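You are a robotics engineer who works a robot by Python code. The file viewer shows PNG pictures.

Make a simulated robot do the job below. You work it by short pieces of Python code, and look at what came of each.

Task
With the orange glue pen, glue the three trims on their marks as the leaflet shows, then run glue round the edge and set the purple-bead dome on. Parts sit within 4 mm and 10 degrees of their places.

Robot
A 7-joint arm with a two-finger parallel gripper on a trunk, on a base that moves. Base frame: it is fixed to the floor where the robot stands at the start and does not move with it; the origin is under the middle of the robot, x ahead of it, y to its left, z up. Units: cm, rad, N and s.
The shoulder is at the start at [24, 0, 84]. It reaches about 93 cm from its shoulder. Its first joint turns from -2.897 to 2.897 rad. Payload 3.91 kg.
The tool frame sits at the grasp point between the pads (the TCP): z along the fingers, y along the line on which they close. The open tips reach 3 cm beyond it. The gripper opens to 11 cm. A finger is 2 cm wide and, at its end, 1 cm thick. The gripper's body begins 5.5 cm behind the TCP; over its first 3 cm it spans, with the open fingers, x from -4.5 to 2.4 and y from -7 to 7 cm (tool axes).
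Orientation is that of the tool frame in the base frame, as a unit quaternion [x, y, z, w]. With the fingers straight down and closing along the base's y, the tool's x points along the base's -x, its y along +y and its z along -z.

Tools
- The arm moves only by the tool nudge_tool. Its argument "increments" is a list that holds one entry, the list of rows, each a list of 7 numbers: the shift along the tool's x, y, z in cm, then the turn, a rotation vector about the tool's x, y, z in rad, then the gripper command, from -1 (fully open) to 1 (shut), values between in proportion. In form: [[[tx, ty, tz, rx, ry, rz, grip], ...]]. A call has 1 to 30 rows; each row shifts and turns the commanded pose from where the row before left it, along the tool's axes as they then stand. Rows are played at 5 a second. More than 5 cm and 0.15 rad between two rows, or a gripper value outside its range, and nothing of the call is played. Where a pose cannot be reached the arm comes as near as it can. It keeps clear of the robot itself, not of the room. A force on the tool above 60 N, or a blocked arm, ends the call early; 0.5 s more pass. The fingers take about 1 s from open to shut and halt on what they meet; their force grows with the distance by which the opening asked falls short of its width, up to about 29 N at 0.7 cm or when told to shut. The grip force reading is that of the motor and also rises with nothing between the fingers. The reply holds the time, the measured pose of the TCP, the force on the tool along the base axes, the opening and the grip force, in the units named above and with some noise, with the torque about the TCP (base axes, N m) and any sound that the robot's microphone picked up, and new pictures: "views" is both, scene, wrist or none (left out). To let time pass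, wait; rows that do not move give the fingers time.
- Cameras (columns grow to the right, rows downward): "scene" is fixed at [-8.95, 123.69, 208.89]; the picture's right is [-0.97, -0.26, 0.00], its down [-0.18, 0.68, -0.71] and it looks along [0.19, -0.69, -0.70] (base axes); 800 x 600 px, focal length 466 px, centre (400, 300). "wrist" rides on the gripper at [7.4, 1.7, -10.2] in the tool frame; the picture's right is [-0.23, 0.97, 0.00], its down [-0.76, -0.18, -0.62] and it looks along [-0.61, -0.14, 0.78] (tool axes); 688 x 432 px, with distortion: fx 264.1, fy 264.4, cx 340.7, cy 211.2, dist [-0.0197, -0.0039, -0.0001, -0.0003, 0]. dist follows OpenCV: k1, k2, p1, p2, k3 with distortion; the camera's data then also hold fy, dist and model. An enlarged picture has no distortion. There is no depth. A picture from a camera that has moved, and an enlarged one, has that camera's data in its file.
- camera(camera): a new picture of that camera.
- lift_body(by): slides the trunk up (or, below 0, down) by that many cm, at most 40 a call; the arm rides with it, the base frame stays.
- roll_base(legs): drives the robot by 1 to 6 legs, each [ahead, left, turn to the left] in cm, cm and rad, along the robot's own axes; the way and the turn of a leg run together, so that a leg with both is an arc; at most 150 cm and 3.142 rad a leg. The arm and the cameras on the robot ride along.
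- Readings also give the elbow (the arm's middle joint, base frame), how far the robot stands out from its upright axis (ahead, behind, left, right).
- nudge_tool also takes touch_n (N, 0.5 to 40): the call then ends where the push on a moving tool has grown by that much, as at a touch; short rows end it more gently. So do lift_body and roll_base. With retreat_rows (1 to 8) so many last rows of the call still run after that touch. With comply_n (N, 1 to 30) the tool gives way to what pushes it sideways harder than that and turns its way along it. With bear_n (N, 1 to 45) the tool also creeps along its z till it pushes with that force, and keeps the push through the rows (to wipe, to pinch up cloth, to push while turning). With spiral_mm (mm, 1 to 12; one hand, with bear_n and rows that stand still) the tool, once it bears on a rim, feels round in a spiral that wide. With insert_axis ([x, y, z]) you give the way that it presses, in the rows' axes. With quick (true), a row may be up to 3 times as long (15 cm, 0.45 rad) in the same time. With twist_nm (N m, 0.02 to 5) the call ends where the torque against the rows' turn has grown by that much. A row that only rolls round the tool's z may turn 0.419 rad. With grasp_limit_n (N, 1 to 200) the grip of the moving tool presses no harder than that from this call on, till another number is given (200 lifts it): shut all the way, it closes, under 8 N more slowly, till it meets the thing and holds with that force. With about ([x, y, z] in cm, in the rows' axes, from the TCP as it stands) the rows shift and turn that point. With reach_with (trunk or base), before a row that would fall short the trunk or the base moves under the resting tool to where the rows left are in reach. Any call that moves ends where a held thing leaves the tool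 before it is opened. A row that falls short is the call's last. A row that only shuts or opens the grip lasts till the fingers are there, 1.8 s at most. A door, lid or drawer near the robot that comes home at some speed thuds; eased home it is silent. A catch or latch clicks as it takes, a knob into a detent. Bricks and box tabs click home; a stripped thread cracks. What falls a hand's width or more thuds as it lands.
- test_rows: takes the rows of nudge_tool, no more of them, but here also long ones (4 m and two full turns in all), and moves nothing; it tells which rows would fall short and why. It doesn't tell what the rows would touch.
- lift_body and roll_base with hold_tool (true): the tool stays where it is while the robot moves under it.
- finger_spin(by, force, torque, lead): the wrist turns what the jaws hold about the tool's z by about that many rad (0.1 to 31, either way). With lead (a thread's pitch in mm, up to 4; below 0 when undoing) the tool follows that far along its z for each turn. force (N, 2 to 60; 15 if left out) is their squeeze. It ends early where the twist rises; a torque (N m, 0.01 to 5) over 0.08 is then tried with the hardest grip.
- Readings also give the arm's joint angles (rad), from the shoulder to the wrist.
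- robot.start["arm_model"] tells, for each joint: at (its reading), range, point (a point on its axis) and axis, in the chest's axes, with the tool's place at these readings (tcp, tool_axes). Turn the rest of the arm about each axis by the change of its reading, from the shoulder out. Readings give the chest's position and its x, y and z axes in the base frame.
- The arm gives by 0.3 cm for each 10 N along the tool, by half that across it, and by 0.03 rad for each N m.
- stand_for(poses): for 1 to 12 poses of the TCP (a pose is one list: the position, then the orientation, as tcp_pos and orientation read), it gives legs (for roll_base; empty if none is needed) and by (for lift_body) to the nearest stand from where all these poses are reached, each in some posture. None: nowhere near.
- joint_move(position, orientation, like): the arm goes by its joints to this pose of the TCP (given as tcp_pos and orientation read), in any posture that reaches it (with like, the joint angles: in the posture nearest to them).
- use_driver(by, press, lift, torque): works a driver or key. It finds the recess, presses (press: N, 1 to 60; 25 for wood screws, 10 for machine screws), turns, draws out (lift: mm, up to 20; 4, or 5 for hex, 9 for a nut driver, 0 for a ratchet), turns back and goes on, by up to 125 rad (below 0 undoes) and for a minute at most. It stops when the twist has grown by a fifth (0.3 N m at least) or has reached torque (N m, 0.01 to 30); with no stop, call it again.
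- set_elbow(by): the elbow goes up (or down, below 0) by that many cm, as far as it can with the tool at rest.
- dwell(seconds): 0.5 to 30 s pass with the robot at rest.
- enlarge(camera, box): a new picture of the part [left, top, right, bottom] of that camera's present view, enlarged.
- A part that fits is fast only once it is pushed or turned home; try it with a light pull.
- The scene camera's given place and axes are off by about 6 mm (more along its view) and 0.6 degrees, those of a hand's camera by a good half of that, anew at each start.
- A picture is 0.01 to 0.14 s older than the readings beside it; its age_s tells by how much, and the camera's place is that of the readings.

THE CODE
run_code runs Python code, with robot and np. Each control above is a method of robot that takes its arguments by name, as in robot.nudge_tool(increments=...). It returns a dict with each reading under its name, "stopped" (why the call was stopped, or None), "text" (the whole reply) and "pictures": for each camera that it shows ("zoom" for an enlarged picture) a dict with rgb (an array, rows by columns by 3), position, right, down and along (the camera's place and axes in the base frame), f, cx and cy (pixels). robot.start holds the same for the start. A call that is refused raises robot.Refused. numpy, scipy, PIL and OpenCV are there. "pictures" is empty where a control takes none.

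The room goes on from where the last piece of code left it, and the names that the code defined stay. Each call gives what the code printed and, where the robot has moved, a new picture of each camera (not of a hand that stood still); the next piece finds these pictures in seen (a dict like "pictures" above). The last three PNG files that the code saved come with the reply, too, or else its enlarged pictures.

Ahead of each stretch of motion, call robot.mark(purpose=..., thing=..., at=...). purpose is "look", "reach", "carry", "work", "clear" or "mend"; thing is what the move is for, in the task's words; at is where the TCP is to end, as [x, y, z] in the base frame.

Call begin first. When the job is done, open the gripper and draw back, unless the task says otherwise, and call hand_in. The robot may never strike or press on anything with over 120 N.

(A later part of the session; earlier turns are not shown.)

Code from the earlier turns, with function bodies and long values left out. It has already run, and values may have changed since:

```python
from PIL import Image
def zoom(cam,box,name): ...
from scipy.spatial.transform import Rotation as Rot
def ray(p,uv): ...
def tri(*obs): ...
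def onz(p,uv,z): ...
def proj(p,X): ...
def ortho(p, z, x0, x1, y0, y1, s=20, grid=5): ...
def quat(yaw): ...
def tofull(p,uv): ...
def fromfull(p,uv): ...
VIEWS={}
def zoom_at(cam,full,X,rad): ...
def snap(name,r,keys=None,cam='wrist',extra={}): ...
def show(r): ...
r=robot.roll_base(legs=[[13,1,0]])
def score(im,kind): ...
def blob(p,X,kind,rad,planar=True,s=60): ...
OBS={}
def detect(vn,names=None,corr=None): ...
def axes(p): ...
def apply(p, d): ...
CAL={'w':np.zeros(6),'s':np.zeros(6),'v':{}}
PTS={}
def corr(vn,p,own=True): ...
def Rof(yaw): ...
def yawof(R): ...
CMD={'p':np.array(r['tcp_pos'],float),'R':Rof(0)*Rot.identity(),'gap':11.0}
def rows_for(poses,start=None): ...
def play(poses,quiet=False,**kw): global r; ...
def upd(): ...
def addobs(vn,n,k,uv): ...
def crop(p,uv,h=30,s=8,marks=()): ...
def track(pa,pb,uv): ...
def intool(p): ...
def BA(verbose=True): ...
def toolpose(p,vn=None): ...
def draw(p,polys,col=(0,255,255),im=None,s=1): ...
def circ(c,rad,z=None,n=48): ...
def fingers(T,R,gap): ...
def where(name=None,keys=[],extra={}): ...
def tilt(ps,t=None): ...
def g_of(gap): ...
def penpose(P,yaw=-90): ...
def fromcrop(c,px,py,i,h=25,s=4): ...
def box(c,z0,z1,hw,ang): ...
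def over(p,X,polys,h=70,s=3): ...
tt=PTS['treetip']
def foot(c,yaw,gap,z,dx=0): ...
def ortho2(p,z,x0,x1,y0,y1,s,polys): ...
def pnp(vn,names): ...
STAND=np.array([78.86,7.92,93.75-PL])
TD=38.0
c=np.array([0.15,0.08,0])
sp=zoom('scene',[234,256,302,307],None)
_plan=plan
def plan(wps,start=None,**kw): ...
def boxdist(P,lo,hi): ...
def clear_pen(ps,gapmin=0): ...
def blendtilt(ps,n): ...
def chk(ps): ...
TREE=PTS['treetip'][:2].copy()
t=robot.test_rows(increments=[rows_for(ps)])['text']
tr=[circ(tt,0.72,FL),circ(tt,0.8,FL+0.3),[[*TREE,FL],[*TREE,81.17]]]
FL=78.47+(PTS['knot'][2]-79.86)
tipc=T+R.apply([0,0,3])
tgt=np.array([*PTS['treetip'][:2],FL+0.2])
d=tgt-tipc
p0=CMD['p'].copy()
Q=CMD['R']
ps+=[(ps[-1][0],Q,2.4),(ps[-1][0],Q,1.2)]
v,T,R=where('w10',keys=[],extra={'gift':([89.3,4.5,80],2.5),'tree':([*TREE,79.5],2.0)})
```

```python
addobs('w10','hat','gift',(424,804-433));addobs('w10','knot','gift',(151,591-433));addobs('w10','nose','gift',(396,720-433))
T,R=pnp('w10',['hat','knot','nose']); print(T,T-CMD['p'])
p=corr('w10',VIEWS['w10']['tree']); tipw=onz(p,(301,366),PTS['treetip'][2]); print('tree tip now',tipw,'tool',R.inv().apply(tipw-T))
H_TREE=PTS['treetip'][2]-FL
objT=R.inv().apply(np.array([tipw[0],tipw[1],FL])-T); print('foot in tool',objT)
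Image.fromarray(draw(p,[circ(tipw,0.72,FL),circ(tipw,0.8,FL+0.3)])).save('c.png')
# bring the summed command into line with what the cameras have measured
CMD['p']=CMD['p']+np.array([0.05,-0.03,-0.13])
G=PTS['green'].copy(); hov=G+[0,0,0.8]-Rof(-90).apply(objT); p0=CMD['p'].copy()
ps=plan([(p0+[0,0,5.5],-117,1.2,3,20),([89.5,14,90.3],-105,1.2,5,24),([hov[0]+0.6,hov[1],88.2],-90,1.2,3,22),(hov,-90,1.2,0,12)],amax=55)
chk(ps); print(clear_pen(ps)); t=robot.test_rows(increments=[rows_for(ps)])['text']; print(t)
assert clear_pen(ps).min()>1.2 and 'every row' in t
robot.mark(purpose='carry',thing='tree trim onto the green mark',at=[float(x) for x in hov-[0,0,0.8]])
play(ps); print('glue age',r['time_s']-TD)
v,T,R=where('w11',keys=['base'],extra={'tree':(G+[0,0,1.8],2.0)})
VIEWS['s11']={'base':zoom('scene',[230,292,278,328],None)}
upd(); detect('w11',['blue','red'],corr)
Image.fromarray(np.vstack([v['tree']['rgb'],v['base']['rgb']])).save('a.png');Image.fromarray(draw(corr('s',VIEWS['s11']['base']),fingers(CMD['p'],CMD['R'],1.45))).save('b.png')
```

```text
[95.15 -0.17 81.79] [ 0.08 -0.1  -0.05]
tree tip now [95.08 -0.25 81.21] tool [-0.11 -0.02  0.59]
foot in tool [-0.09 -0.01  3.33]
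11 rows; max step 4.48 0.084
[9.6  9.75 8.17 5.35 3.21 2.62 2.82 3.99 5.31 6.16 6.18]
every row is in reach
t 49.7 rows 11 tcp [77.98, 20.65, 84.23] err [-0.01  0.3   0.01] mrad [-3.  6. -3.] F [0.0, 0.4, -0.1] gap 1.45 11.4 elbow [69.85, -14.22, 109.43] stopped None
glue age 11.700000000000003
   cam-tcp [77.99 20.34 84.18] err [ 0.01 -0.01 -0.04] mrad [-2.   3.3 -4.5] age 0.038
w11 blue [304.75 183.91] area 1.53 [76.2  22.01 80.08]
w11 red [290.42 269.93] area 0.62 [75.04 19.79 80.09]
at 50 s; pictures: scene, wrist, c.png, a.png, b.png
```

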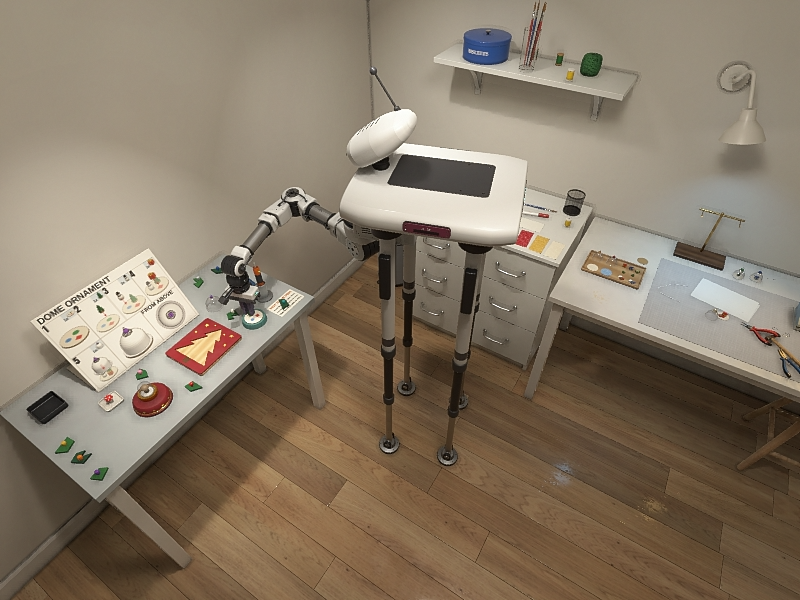

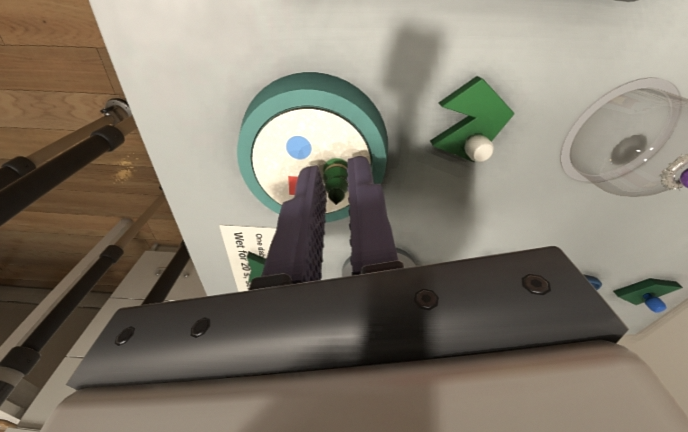

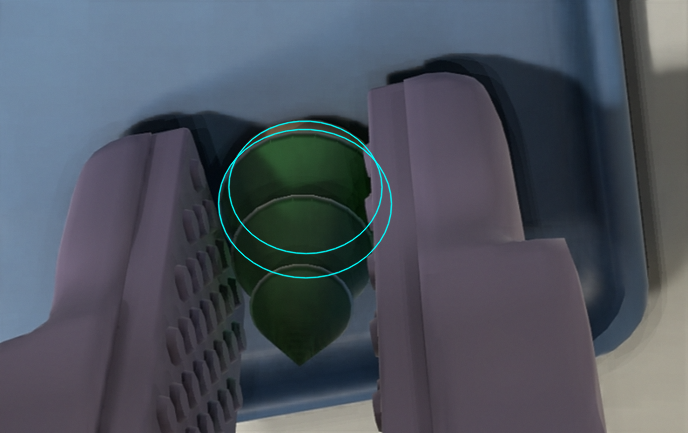

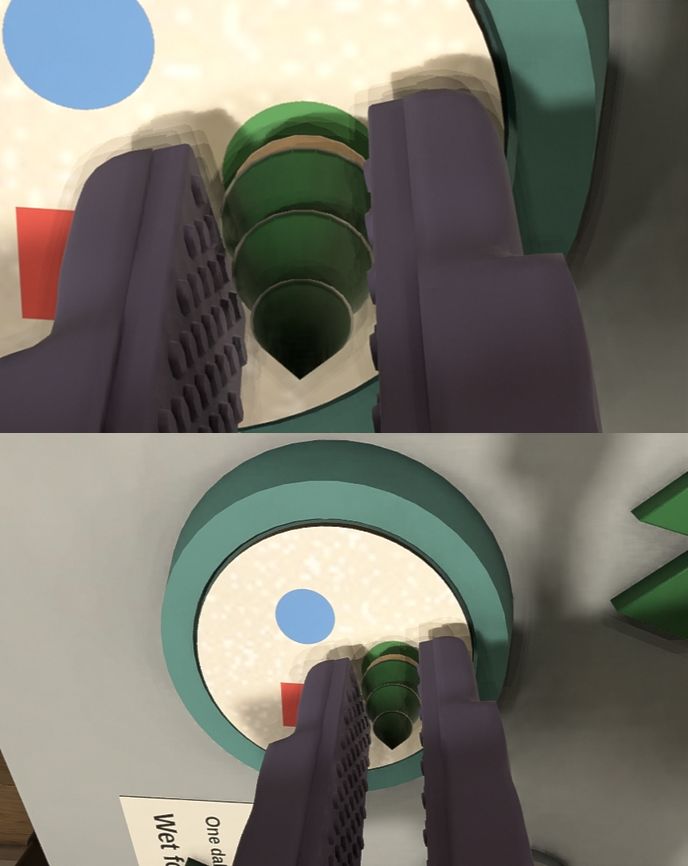

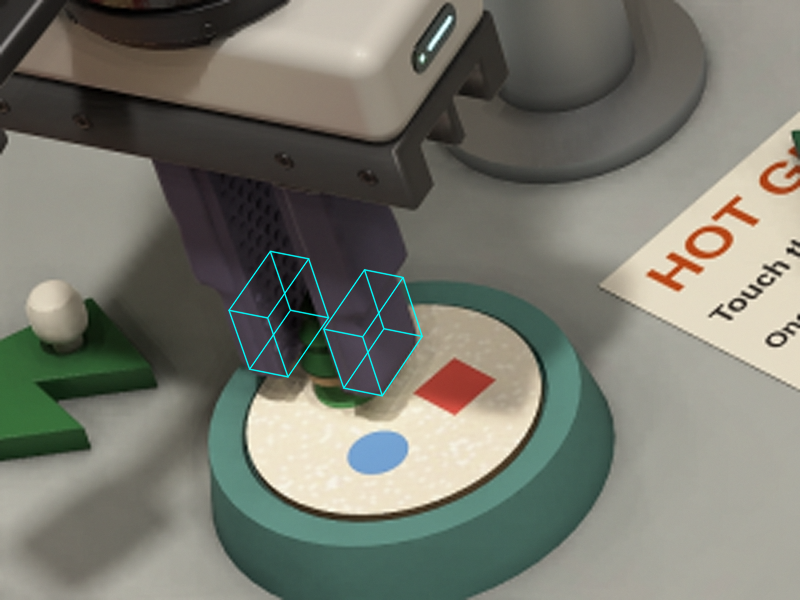

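```python
OBS.pop(('w11','red'),None)
T,R=pnp('w11',['blue']); print(T,T-CMD['p'])
p=corr('w11',VIEWS['w11']['tree']); tz=(T+R.apply(objT))[2]+H_TREE; tipw=onz(p,(300,380),tz); print('tip',tipw,'tool',R.inv().apply(tipw-T))
footw=T+R.apply(objT); d=G-footw; print('move',d)
assert np.abs(d[:2]).max()<0.4 and -1.1<d[2]<-0.5
p0=CMD['p'].copy();Q=CMD['R']
ps=[(p0+[d[0]*a,d[1]*a,b],Q,1.2) for a,b in[(0.8,d[2]*0.35),(1,d[2]*0.72),(1,d[2]),(1,d[2]-0.1)]]
play(ps); print('glue age',r['time_s']-TD,r['moment'])
v,T,R=where('w12',keys=['base'],extra={'tree':(G+[0,0,1.0],2.0)})
VIEWS['s12']={'base':zoom('scene',[230,292,278,328],None)}
detect('w12',['blue'],corr); T,R=pnp('w12',['blue']); print('foot',T+R.apply(objT),G)
Image.fromarray(np.vstack([v['tree']['rgb'],v['base']['rgb']])).save('a.png');Image.fromarray(VIEWS['s12']['base']['rgb']).save('b.png')
```

```text
[78.05 20.42 84.13] [ 0.06  0.07 -0.09]
tip [78.01 20.32 83.54] tool [-0.11 -0.03  0.59]
move [-0.05 -0.07 -0.71]
t 50.7 rows 4 tcp [77.95, 20.38, 83.38] err [ 0.01  0.1  -0.03] mrad [-3.  6. -3.] F [-0.3, 0.1, 0.1] gap 1.45 10.9 elbow [69.97, -14.13, 109.63] stopped None
glue age 12.700000000000003 [0.02, -0.02, -0.02]
   cam-tcp [78.06 20.27 83.4 ] err [ 0.12 -0.01 -0.01] mrad [-4.6  3.8 -3.3] age 0.021
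w12 blue [310.99 180.57] area 1.52 [76.39 22.08 80.08]
foot [77.92 20.2  80.08] [77.97 20.26 80.09]
at 51 s; pictures: scene, wrist, a.png, b.png
```

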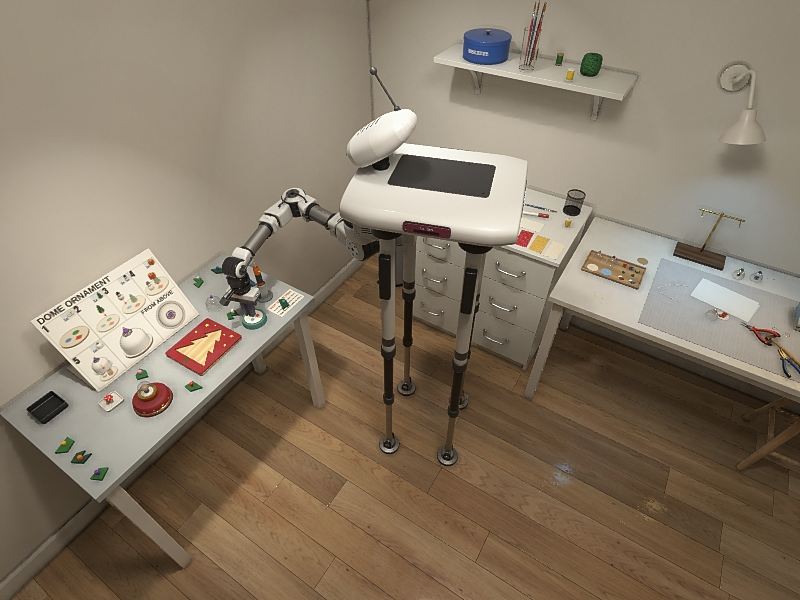

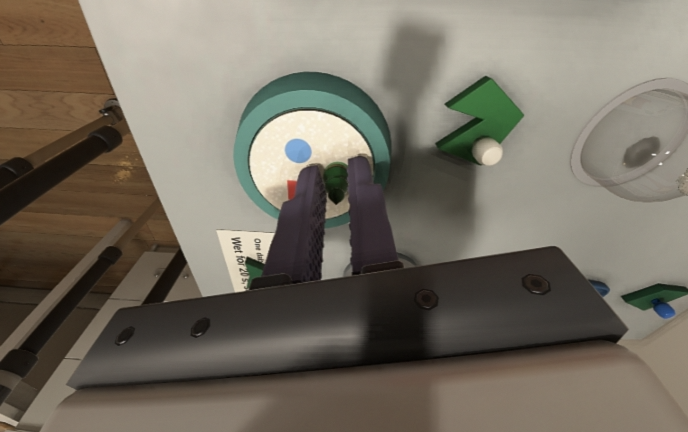

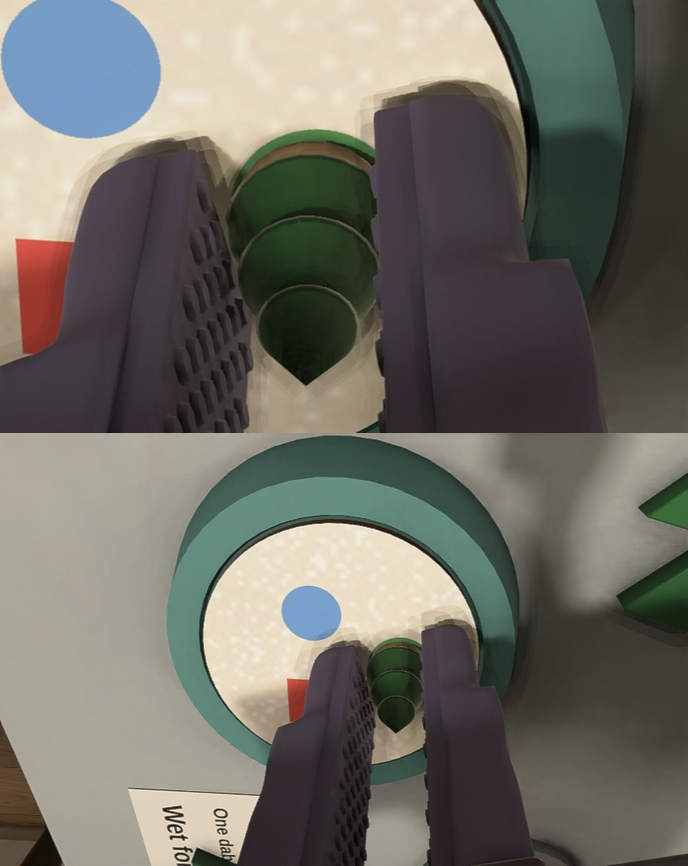

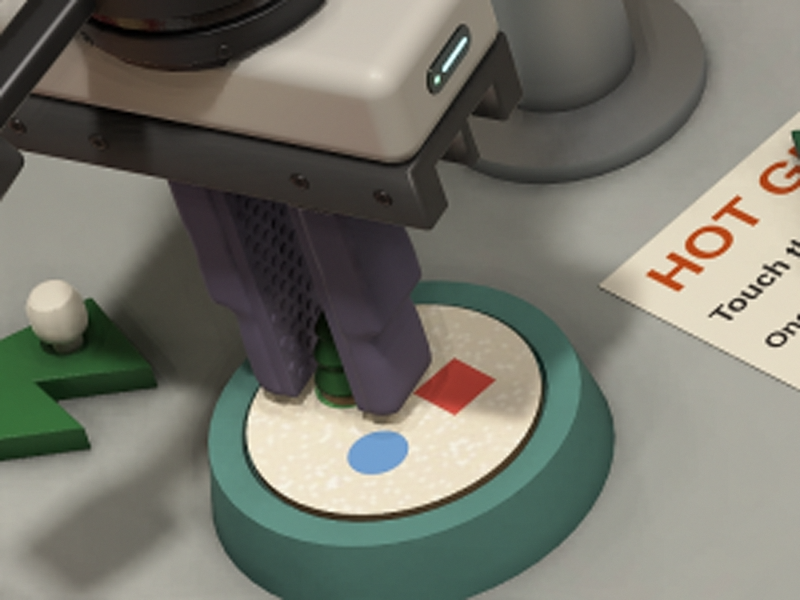

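```python
p0=CMD['p'].copy();Q=CMD['R']
robot.mark(purpose='work',thing='press the tree into the glue',at=[float(x) for x in p0-[0,0,0.15]])
ps=[(p0+[0.01,0.02,-0.08],Q,1.2),(p0+[0.02,0.03,-0.15],Q,1.2)]; ps+=[ps[-1]]*2
play(ps); print('glue age',r['time_s']-TD); print(r['text'])
v,T,R=where('w13',keys=['base'],extra={'tree':(G+[0,0,1.0],2.0)})
detect('w13',['blue'],corr); T,R=pnp('w13',['blue']); print('foot',T+R.apply(objT),G)
Image.fromarray(np.vstack([v['tree']['rgb'],v['base']['rgb']])).save('a.png')
```

```text
t 51.6 rows 4 tcp [77.81, 20.52, 83.49] err [-0.15  0.21  0.23] mrad [-6.  6. -3.] F [0.9, -0.6, 1.5] gap 1.45 11.4 elbow [69.75, -14.13, 109.56] stopped None
glue age 13.600000000000001
time_s: 51.6
tcp_pos: [77.81, 20.52, 83.49]
orientation: [0.708, 0.706, -0.004, 0.0]
force: [0.9, -0.6, 1.5]
mean force: [0.14, -1.0, 2.52]
moment: [-0.04, -0.01, -0.04]
finger_gap: 1.45
finger_force: 11.4
joint angles: [0.534, 1.62, -1.716, 1.977, -1.58, 1.424, -0.124]
elbow: [69.75, -14.13, 109.56]
joints allow a turn about the tool's z of: [3.142, -2.793]
trunk travel left (down, up): [-59.4, 8.8]
robot x, y, heading: [13.07, 0.96, 0.006]
stands out: [70.4, 34.0, 34.0, 34.0]
chest position: [27.03, 1.01, 108.25]
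chest axes: [[1.0, 0.0022, 0.0002], [-0.0022, 1.0, 0.0001], [-0.0002, -0.0001, 1.0]]
   cam-tcp [77.99 20.43 83.45] err [0.03 0.12 0.19] mrad [-4.4  2.7 -4.1] age 0.021
w13 blue [306.1  175.97] area 1.54 [76.31 22.21 80.08]
foot [77.94 20.25 80.16] [77.97 20.26 80.09]
at 52 s; pictures: scene, wrist, a.png
```

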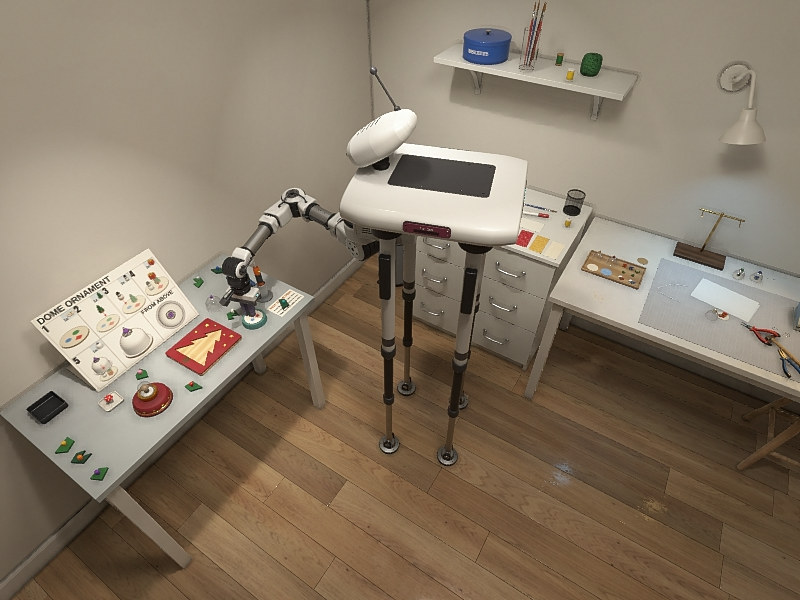

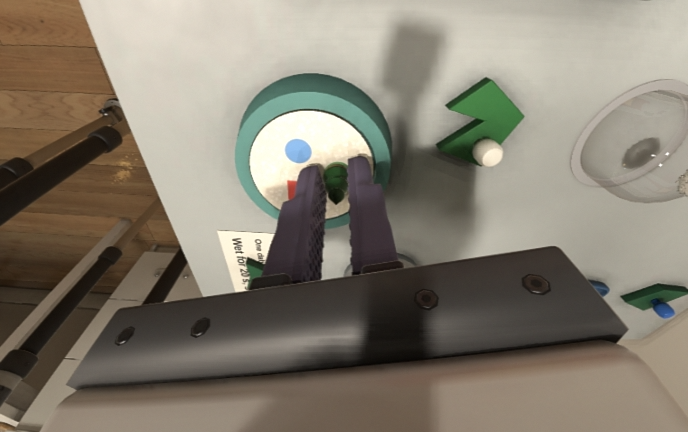

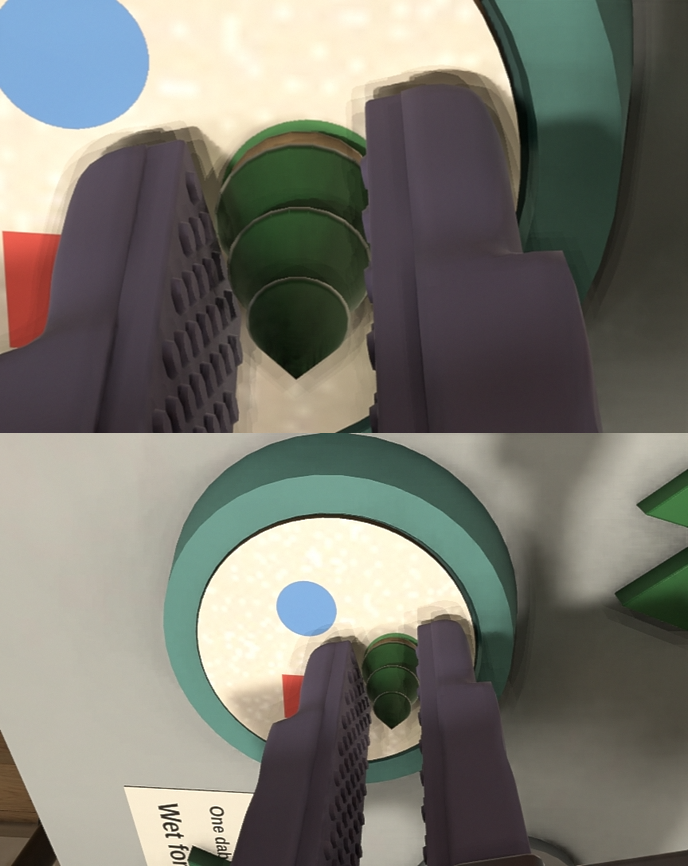

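```python
q=robot.dwell(seconds=14); print(q['time_s'],q.get('mean force'),q['force'],q.get('sound'))
A=zoom('scene',[234,302,274,332],None); Aw=robot.enlarge(camera='wrist',box=[230,90,400,197])['pictures']['zoom']
p0=CMD['p'].copy();Q=CMD['R']
robot.mark(purpose='work',thing='light pull on the glued tree',at=[float(x) for x in p0+[0,0,0.25]])
ps=[(p0+[0,0,0.12],Q,1.2),(p0+[0,0,0.24],Q,1.2)]; ps+=[ps[-1]]*3
play(ps); print(r.get('mean force'))
B=zoom('scene',[234,302,274,332],None); Bw=robot.enlarge(camera='wrist',box=[230,90,400,197])['pictures']['zoom']
Image.fromarray(np.hstack([A['rgb'][100:520,150:650],B['rgb'][100:520,150:650]])).save('a.png');Image.fromarray(np.vstack([Aw['rgb'],Bw['rgb']])).save('b.png')
for n,uv in [('blue',(378,340)),('disc edge',(340,405)),('holder',(340,502)),('card',(600,174))]: print(n,track(A,B,uv)-uv)
```

```text
65.6 [0.16, -1.36, 2.5] [0.9, -1.7, 2.4] None
t 66.7 rows 5 tcp [77.88, 20.58, 83.4] err [-0.08  0.27 -0.1 ] mrad [-4.  7. -0.] F [-0.9, -0.3, -0.2] gap 1.45 11.1 elbow [69.75, -14.13, 109.56] stopped None
[-0.81, -0.76, 0.64]
blue [-2.42 -0.58]
disc edge [-0.84 -0.35]
holder [-0.02  0.01]
card [-0.02  0.03]
at 67 s; pictures: scene, wrist, a.png, b.png
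```

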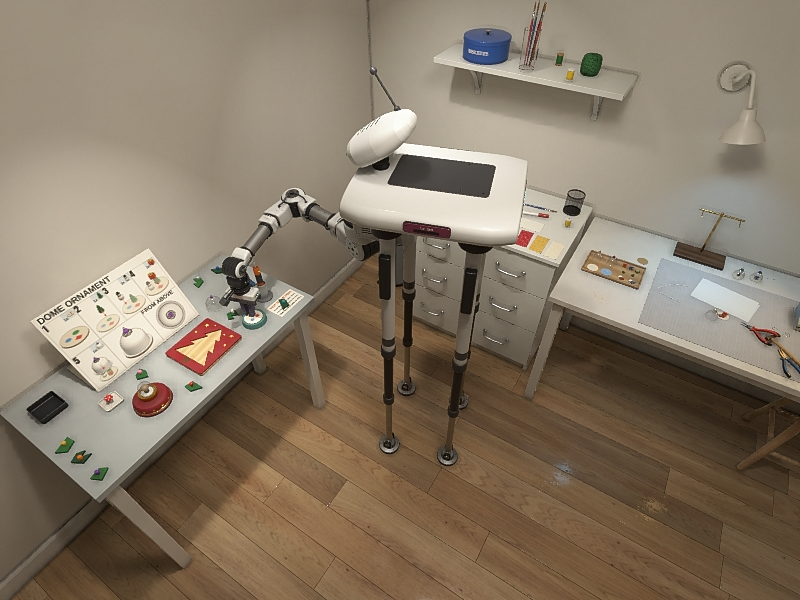

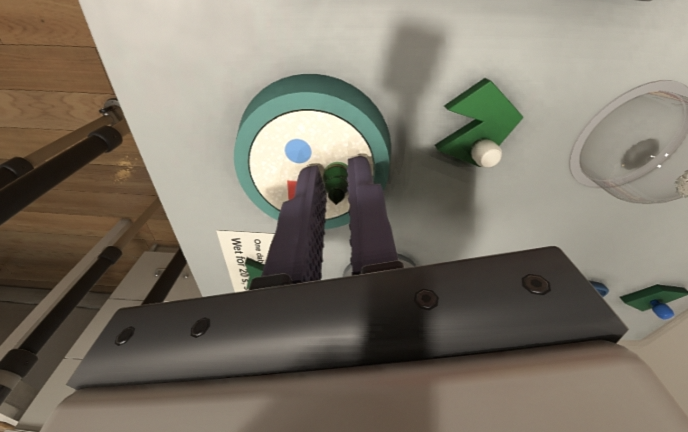

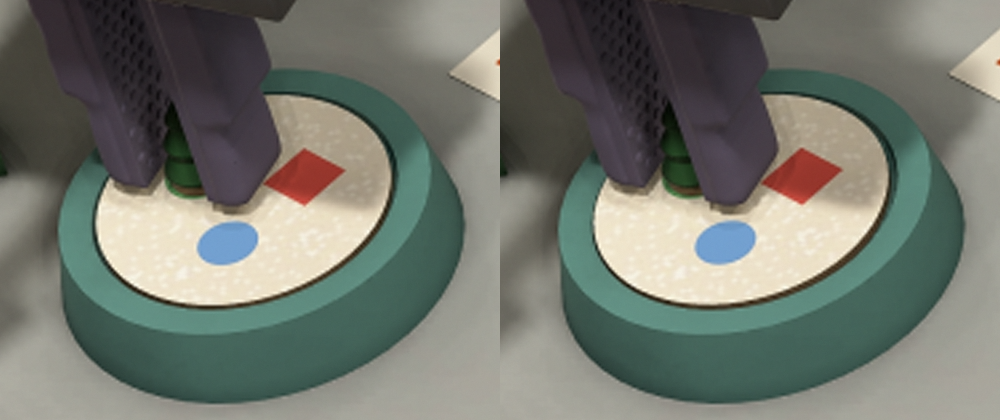

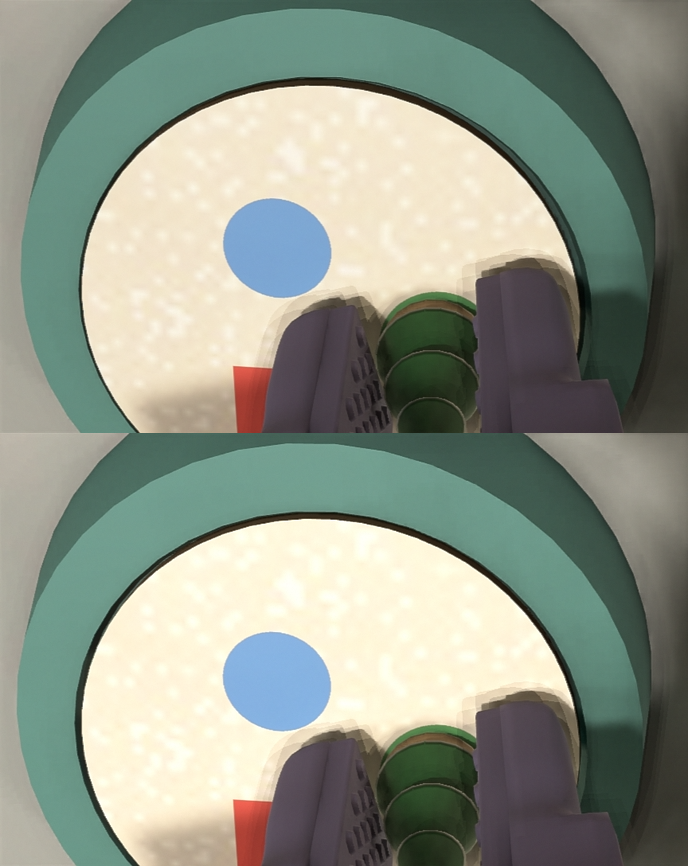

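```python
p0=CMD['p'].copy()
ps=[(p0+[-0.02,-0.02,0.1],Q,1.2),(p0+[-0.03,-0.03,0.17],Q,1.2)]; ps+=[ps[-1]]*2
play(ps); print(r.get('mean force'))
C=zoom('scene',[234,302,274,332],None); Cw=robot.enlarge(camera='wrist',box=[230,90,400,197])['pictures']['zoom']
Image.fromarray(np.hstack([A['rgb'][100:520,150:650],C['rgb'][100:520,150:650]])).save('a.png');Image.fromarray(np.vstack([Aw['rgb'],Cw['rgb']])).save('b.png')
for n,uv in [('blue',(378,340)),('holder',(340,502))]: print('scene',n,track(A,C,uv)-uv)
for n,uv in [('blue',(277,248)),('holder',(160,45)),('tree',(430,352))]: print('wrist',n,track(Aw,Cw,uv)-uv)
```

```text
t 67.6 rows 4 tcp [77.77, 20.45, 83.69] err [-0.16  0.17  0.02] mrad [-3.  6. -3.] F [-0.1, 0.1, -0.5] gap 1.45 11.0 elbow [70.09, -14.08, 109.6] stopped None
[-0.04, 0.25, -0.21]
scene blue [-0.31 -7.28]
scene holder [0.01 0.  ]
wrist blue [-88.85 115.75]
wrist holder [ 4.54 -8.69]
wrist tree [-0.25 -2.33]
at 68 s; pictures: scene, wrist, a.png, b.png
```

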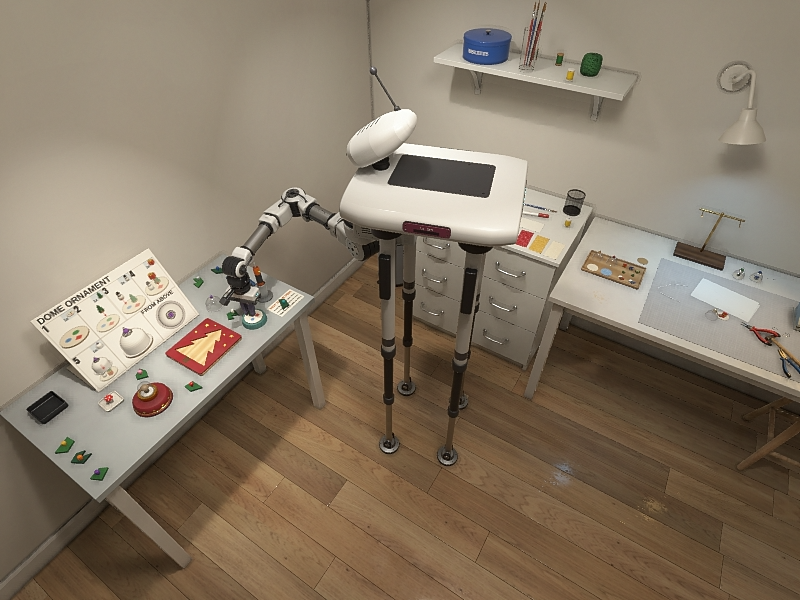

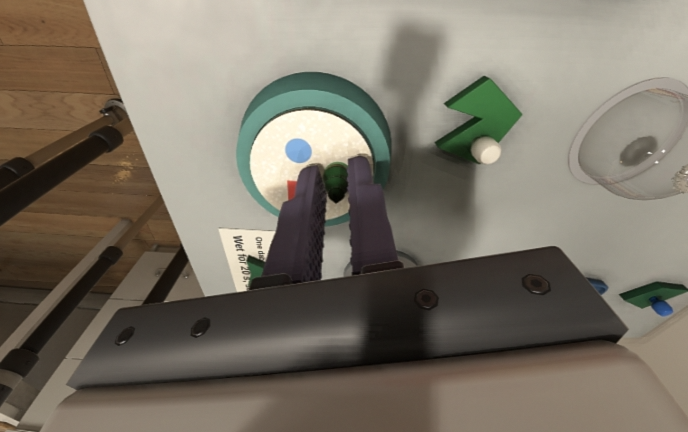

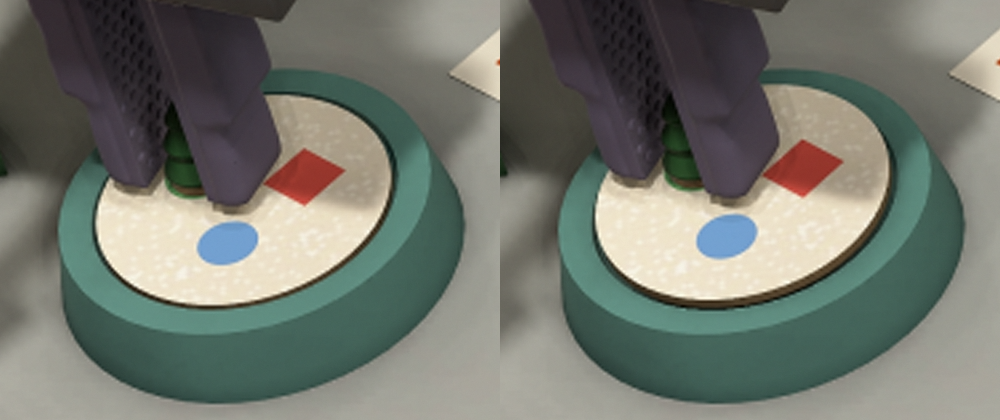

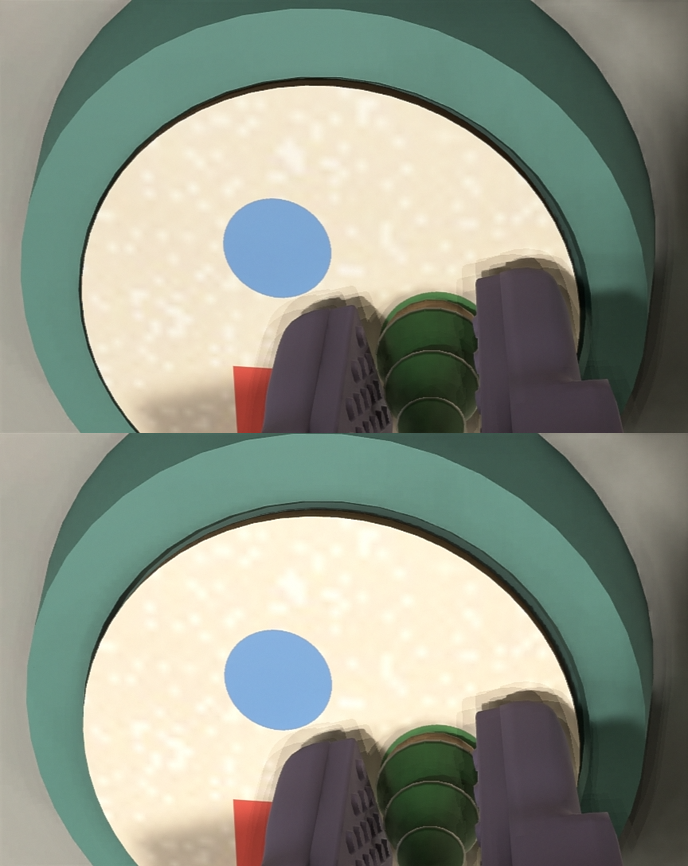

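```python
p0=CMD['p'].copy()
robot.mark(purpose='clear',thing='tree trim',at=[float(x) for x in p0+[0,0,4]])
ps=[(p0+[0.02,0.02,-0.17],Q,1.2),(p0+[0.03,0.02,-0.3],Q,1.2)]; ps+=[ps[-1],(ps[-1][0],Q,2.8)]
play(ps)
PEN=np.array([78.86,7.92,91.3]); p0=CMD['p'].copy()
ps=plan([(p0+[0,0,5],-90,2.8,1.5,14),([78.7,17.5,92.6],-90,5.0,3,20),([78.86,11,92.3],-90,5.0,2,16),(PEN+[0,0,0.5],-90,5.0,0,10)])
chk(ps); print(clear_pen(ps)); assert clear_pen(ps).min()>0.8
robot.mark(purpose='reach',thing='orange glue pen',at=[float(x) for x in PEN])
play(ps)
v,T,R=where('w14',keys=[],extra={'gift':([89.3,4.5,80],1),'penz':([78.9,7.9,94],2.2),'cardz':(PTS['cardTL'],1),'stand':([78.9,7.9,85],4.5)})
VIEWS['s14']={'base':zoom('scene',[234,302,274,332],None),'pen':zoom('scene',[234,256,302,307],None)}
Image.fromarray(np.vstack([draw(corr('w14',v['penz']),[circ(STAND,0.35,93.75)]),v['gift']['rgb'],v['cardz']['rgb']])).save('a.png')
Image.fromarray(draw(corr('s',VIEWS['s14']['base']),[circ(G,0.72),[G,G+[0,0,H_TREE]]])).save('b.png');Image.fromarray(VIEWS['s14']['pen']['rgb']).save('c.png')
for n,k in[('stickbase','penz'),('hat','gift'),('knot','gift'),('cardTL','cardz')]: print(n,proj(corr('w14',v[k]),PTS[n]))
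```

```text
t 68.9 rows 4 tcp [77.8, 20.46, 83.35] err [-0.16  0.16 -0.02] mrad [-3.  6. -3.] F [-0.3, 0.3, 0.1] gap 2.86 0.2 elbow [69.67, -14.11, 109.45] stopped None
8 rows; max step 3.52 0.0
[6.13 6.14 6.02 4.47 2.01 1.38 1.09 0.95]
t 71.0 rows 8 tcp [78.79, 8.04, 91.75] err [-0.07  0.12 -0.05] mrad [-4.  4. -3.] F [0.4, -0.5, -0.3] gap 4.95 0.1 elbow [62.56, -24.18, 113.29] stopped None
   cam-tcp [78.89  7.96 91.83] err [0.03 0.04 0.03] mrad [-0.9  2.7 -4.1] age 0.038
stickbase [303.58 254.13]
hat [388.5  382.89]
knot [321.42 140.23]
cardTL [307.89 230.25]
at 71 s; pictures: scene, wrist, a.png, b.png, c.png
```

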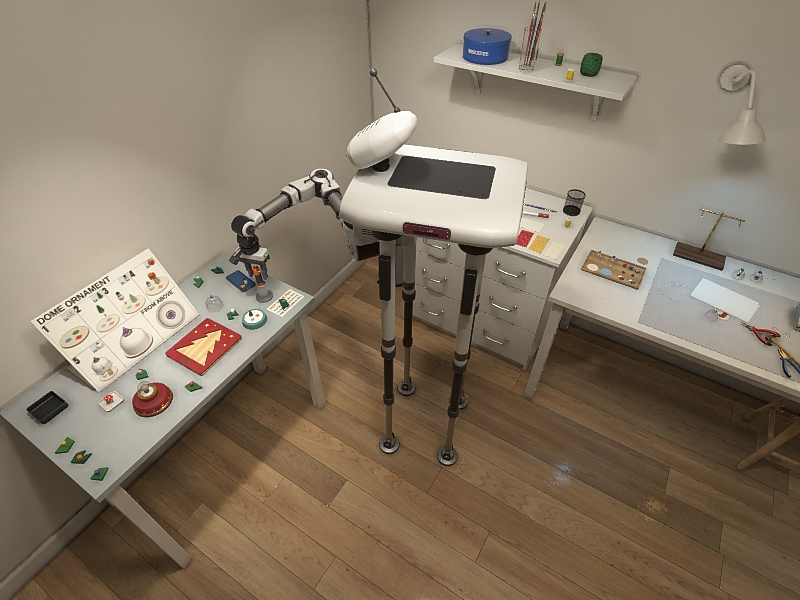

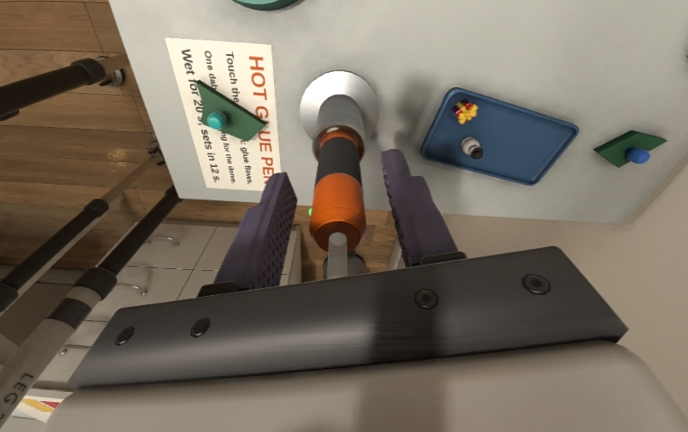

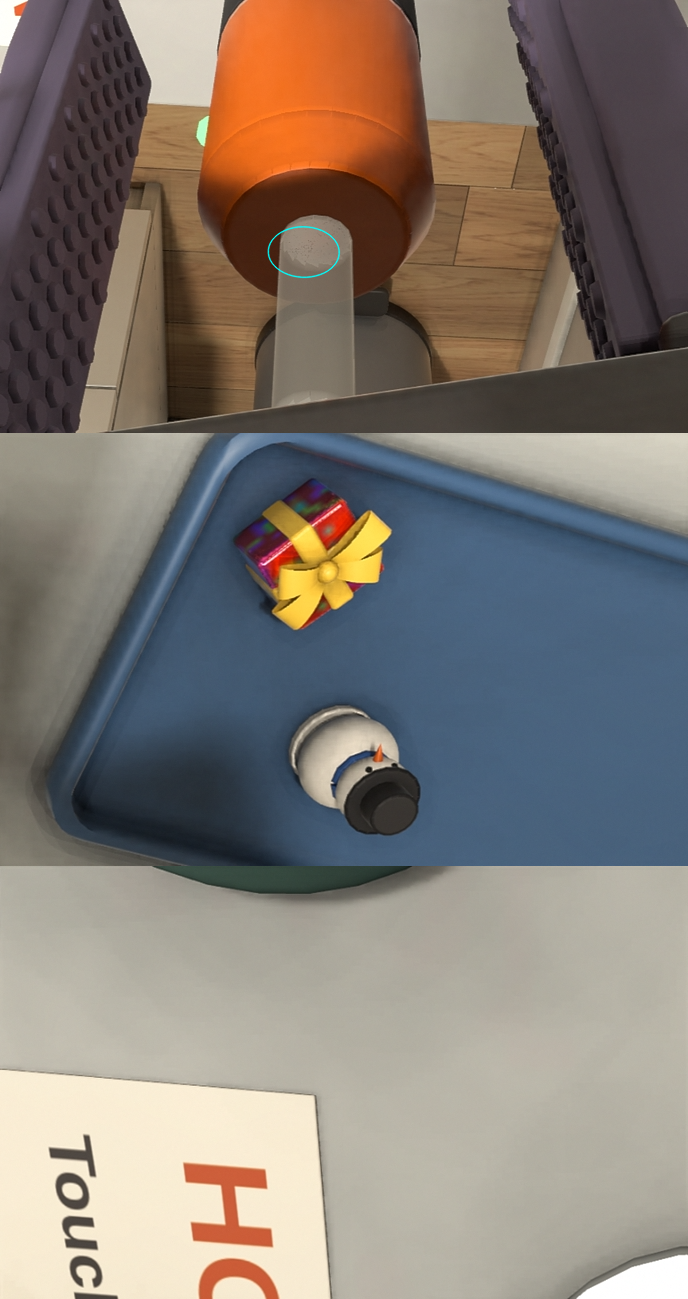

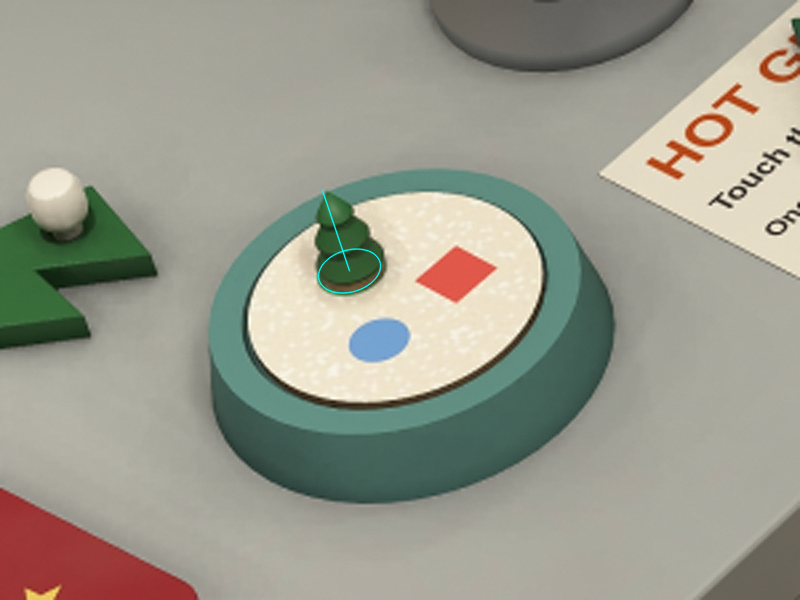

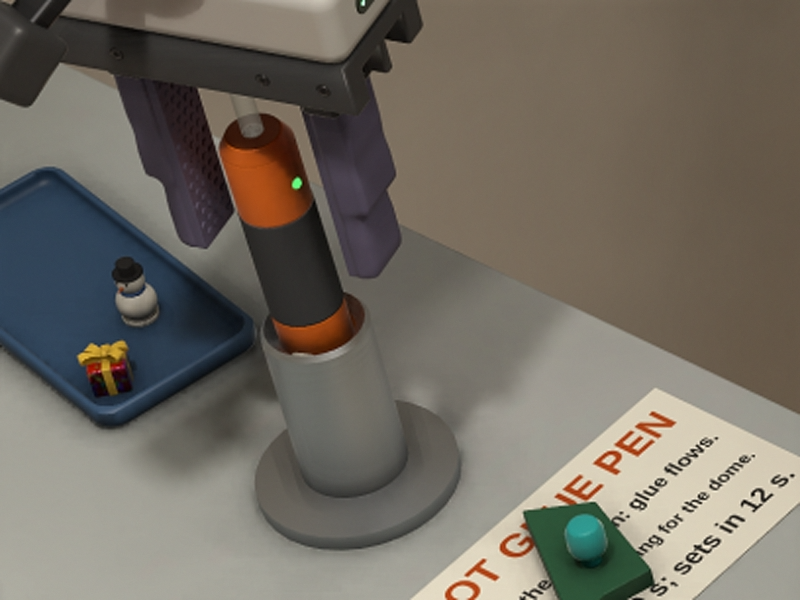

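```python
addobs('w14','hat','gift',(395.5,815-433));addobs('w14','knot','gift',(328.5,571.5-433));addobs('w14','cardTL','cardz',(315.5,1095.5-866))
T,R=pnp('w14',['hat','knot','cardTL']); print(T,T-CMD['p'],(R*CMD['R'].inv()).as_rotvec()*1000)
top,e=tri((corr('w14',VIEWS['w14']['penz']),(316,241)),(corr('s',VIEWS['s14']['pen']),(252,132))); print('pen top',top,e)
tgt=np.array([STAND[0]+0.5*(top[0]-STAND[0]),STAND[1]+0.7*(top[1]-STAND[1]),91.3]); d=tgt-T; print(d)
p0=CMD['p'].copy(); Q=Rot.from_rotvec([0.002,-0.003,0])*CMD['R']
ps=[(p0+d*0.6,Q,3.4),(p0+d,Q,3.4),(p0+d,Q,0.0)]
play(ps); print(r['moment'])
def penview(name):
    v,T,R=where(name,keys=[],extra={'gift':([89.3,4.5,80],1),'cardz':(PTS['cardTL'],1)})
    v['penw']=robot.enlarge(camera='wrist',box=[250,140,430,270])['pictures']['zoom']; return v
va=penview('w15')
PENGRIP=CMD['p'].copy(); p0=CMD['p'].copy()
robot.mark(purpose='carry',thing='orange glue pen out of its stand',at=[float(x) for x in p0+[0,0,8]])
ps=[(p0+[0,0,z],Q,0.0) for z in[0.2,0.6,1.1,1.7,2.4,3.2,4.2]]
play(ps); print(r['moment'])
vb=penview('w16')
Image.fromarray(np.vstack([va['penw']['rgb'],vb['penw']['rgb']])).save('a.png'); zoom('scene',[234,256,302,307],'b.png');
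```

```text
[78.8   7.97 91.85] [-0.06  0.05  0.05] [-0.71  3.42 -4.68]
pen top [78.94  8.09 93.76] [0.03278365251631279, 0.03278365251630779]
[ 0.09  0.07 -0.55]
t 72.2 rows 3 tcp [78.83, 8.14, 91.3] err [-0.12  0.15  0.05] mrad [-3.  7. -3.] F [0.6, 0.0, -0.1] gap 2.32 29.2 elbow [62.88, -24.09, 112.96] stopped None
[0.0, 0.01, 0.01]
   cam-tcp [79.02  8.   91.25] err [ 0.07  0.01 -0.  ] mrad [-3.5  4.1 -3.5] age 0.021
t 74.0 rows 7 tcp [79.11, 8.11, 95.55] err [0.16 0.12 0.1 ] mrad [-5.  9. -3.] F [0.1, 0.1, -0.6] gap 2.29 29.0 elbow [62.36, -24.0, 114.89] stopped None
[-0.01, -0.01, 0.0]
   cam-tcp [79.14  7.86 95.42] err [ 0.18 -0.13 -0.04] mrad [-3.2  6.6 -3.4] age 0.021
at 74 s; pictures: scene, wrist, a.png, b.png
```

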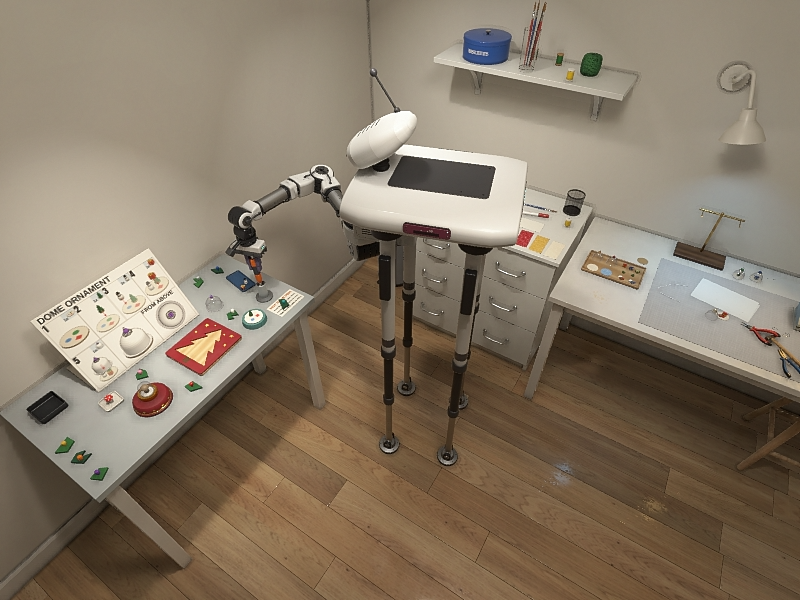

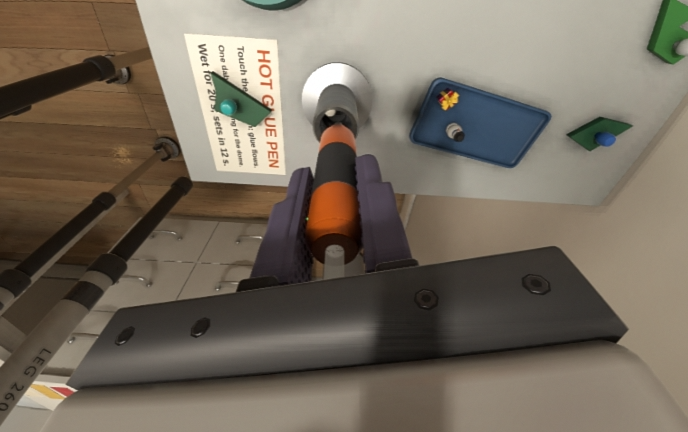

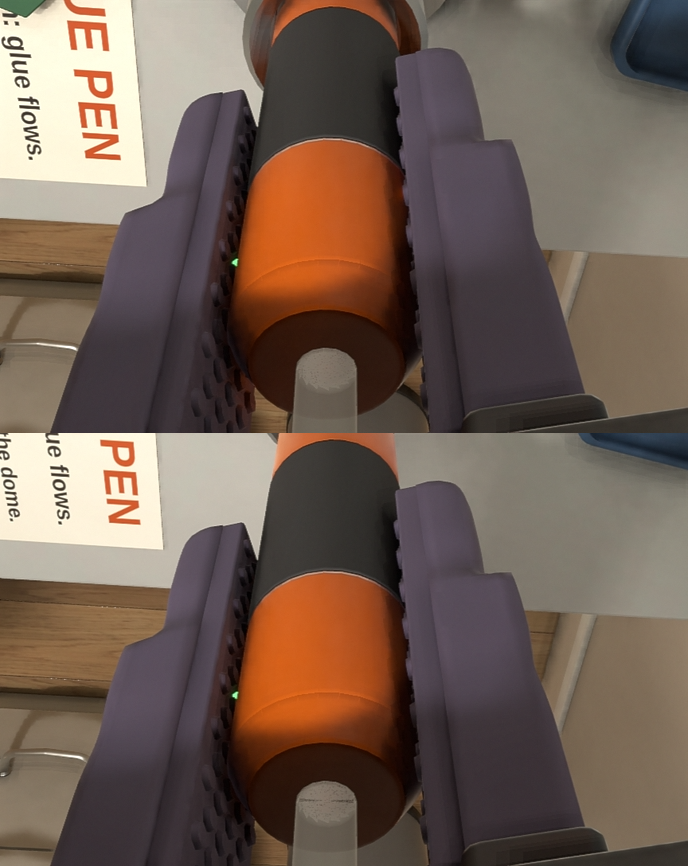

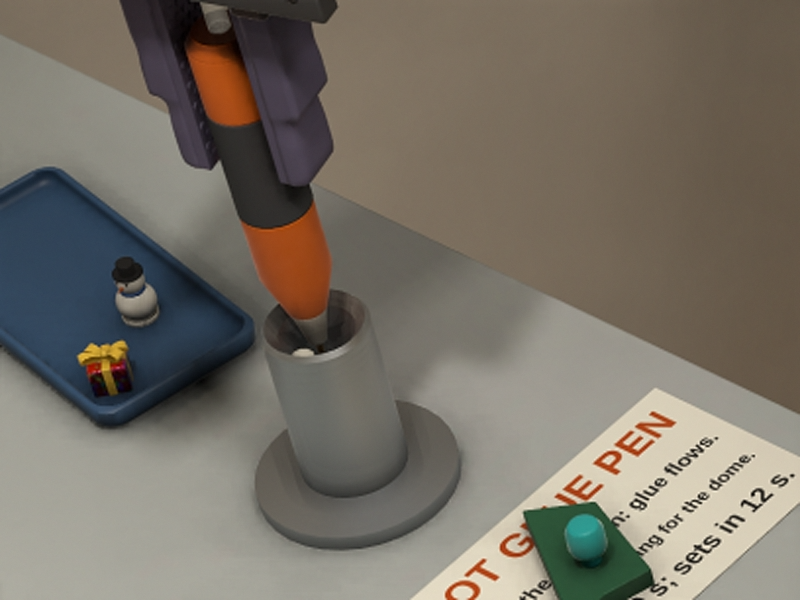

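```python
CMD['p']=CMD['p']+np.array([0.03,0.0,0.0])
tipT=np.array([-0.1,0.0,12.08]); Bm=PTS['blue'].copy()
ORI=Rot.from_rotvec([0.002,-0.003,0])   # small standing correction of the tool's lean
def lean(ps): return [(p,ORI*Q,g) for p,Q,g in ps]
hov=Bm+[0,0,0.6]-Rof(-90).apply(tipT); p0=CMD['p'].copy()
ps=lean(plan([([p0[0],p0[1],99.6],-90,0,1.3,14),([76.6,20.5,99.0],-90,0,2.5,20),(hov+[0,0,3.3],-90,0,1.0,14),(hov,-90,0,0,9)]))
chk(ps)
for p,Q,g in ps: print(p+Q.apply(tipT))
robot.mark(purpose='carry',thing='orange glue pen to the blue mark',at=[float(x) for x in hov])
play(ps)
v,T,R=where('w17',keys=['base','dome'],extra={'tip':(Bm,2.5),'cardz':(PTS['cardTL'],1)})
VIEWS['s17']={'tip':zoom('scene',[234,297,274,327],None)}
upd(); detect('w17',['bead'],corr)
ax=[CMD['p']+CMD['R'].apply(tipT),CMD['p']+CMD['R'].apply(tipT-[0,0,6])]
Image.fromarray(draw(corr('s',VIEWS['s17']['tip']),[ax])).save('a.png');Image.fromarray(np.vstack([draw(corr('w17',v['tip']),[ax]),v['base']['rgb']])).save('b.png')
```

```text
10 rows; max step 3.81 0.0
[79.02  7.91 84.19]
[79.02  7.92 86.42]
[78.8   9.05 87.46]
[78.25 11.95 87.33]
[77.54 15.68 87.15]
[76.87 19.22 86.95]
[76.46 21.34 85.36]
[76.31 22.13 83.22]
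[76.31 22.14 81.5 ]
[76.31 22.14 80.68]
t 76.5 rows 10 tcp [76.54, 22.58, 92.55] err [ 0.27  0.36 -0.21] mrad [-5.  9. -3.] F [1.1, 0.5, -0.2] gap 2.29 28.7 elbow [69.85, -12.65, 115.43] stopped None
   cam-tcp [76.63 22.38 92.69] err [ 0.35  0.17 -0.08] mrad [-4.7  6.8 -3.4] age 0.038
w17 bead [397.2  266.24] area 0.97 [95.6  17.54 83.04]
at 76 s; pictures: scene, wrist, a.png, b.png
```

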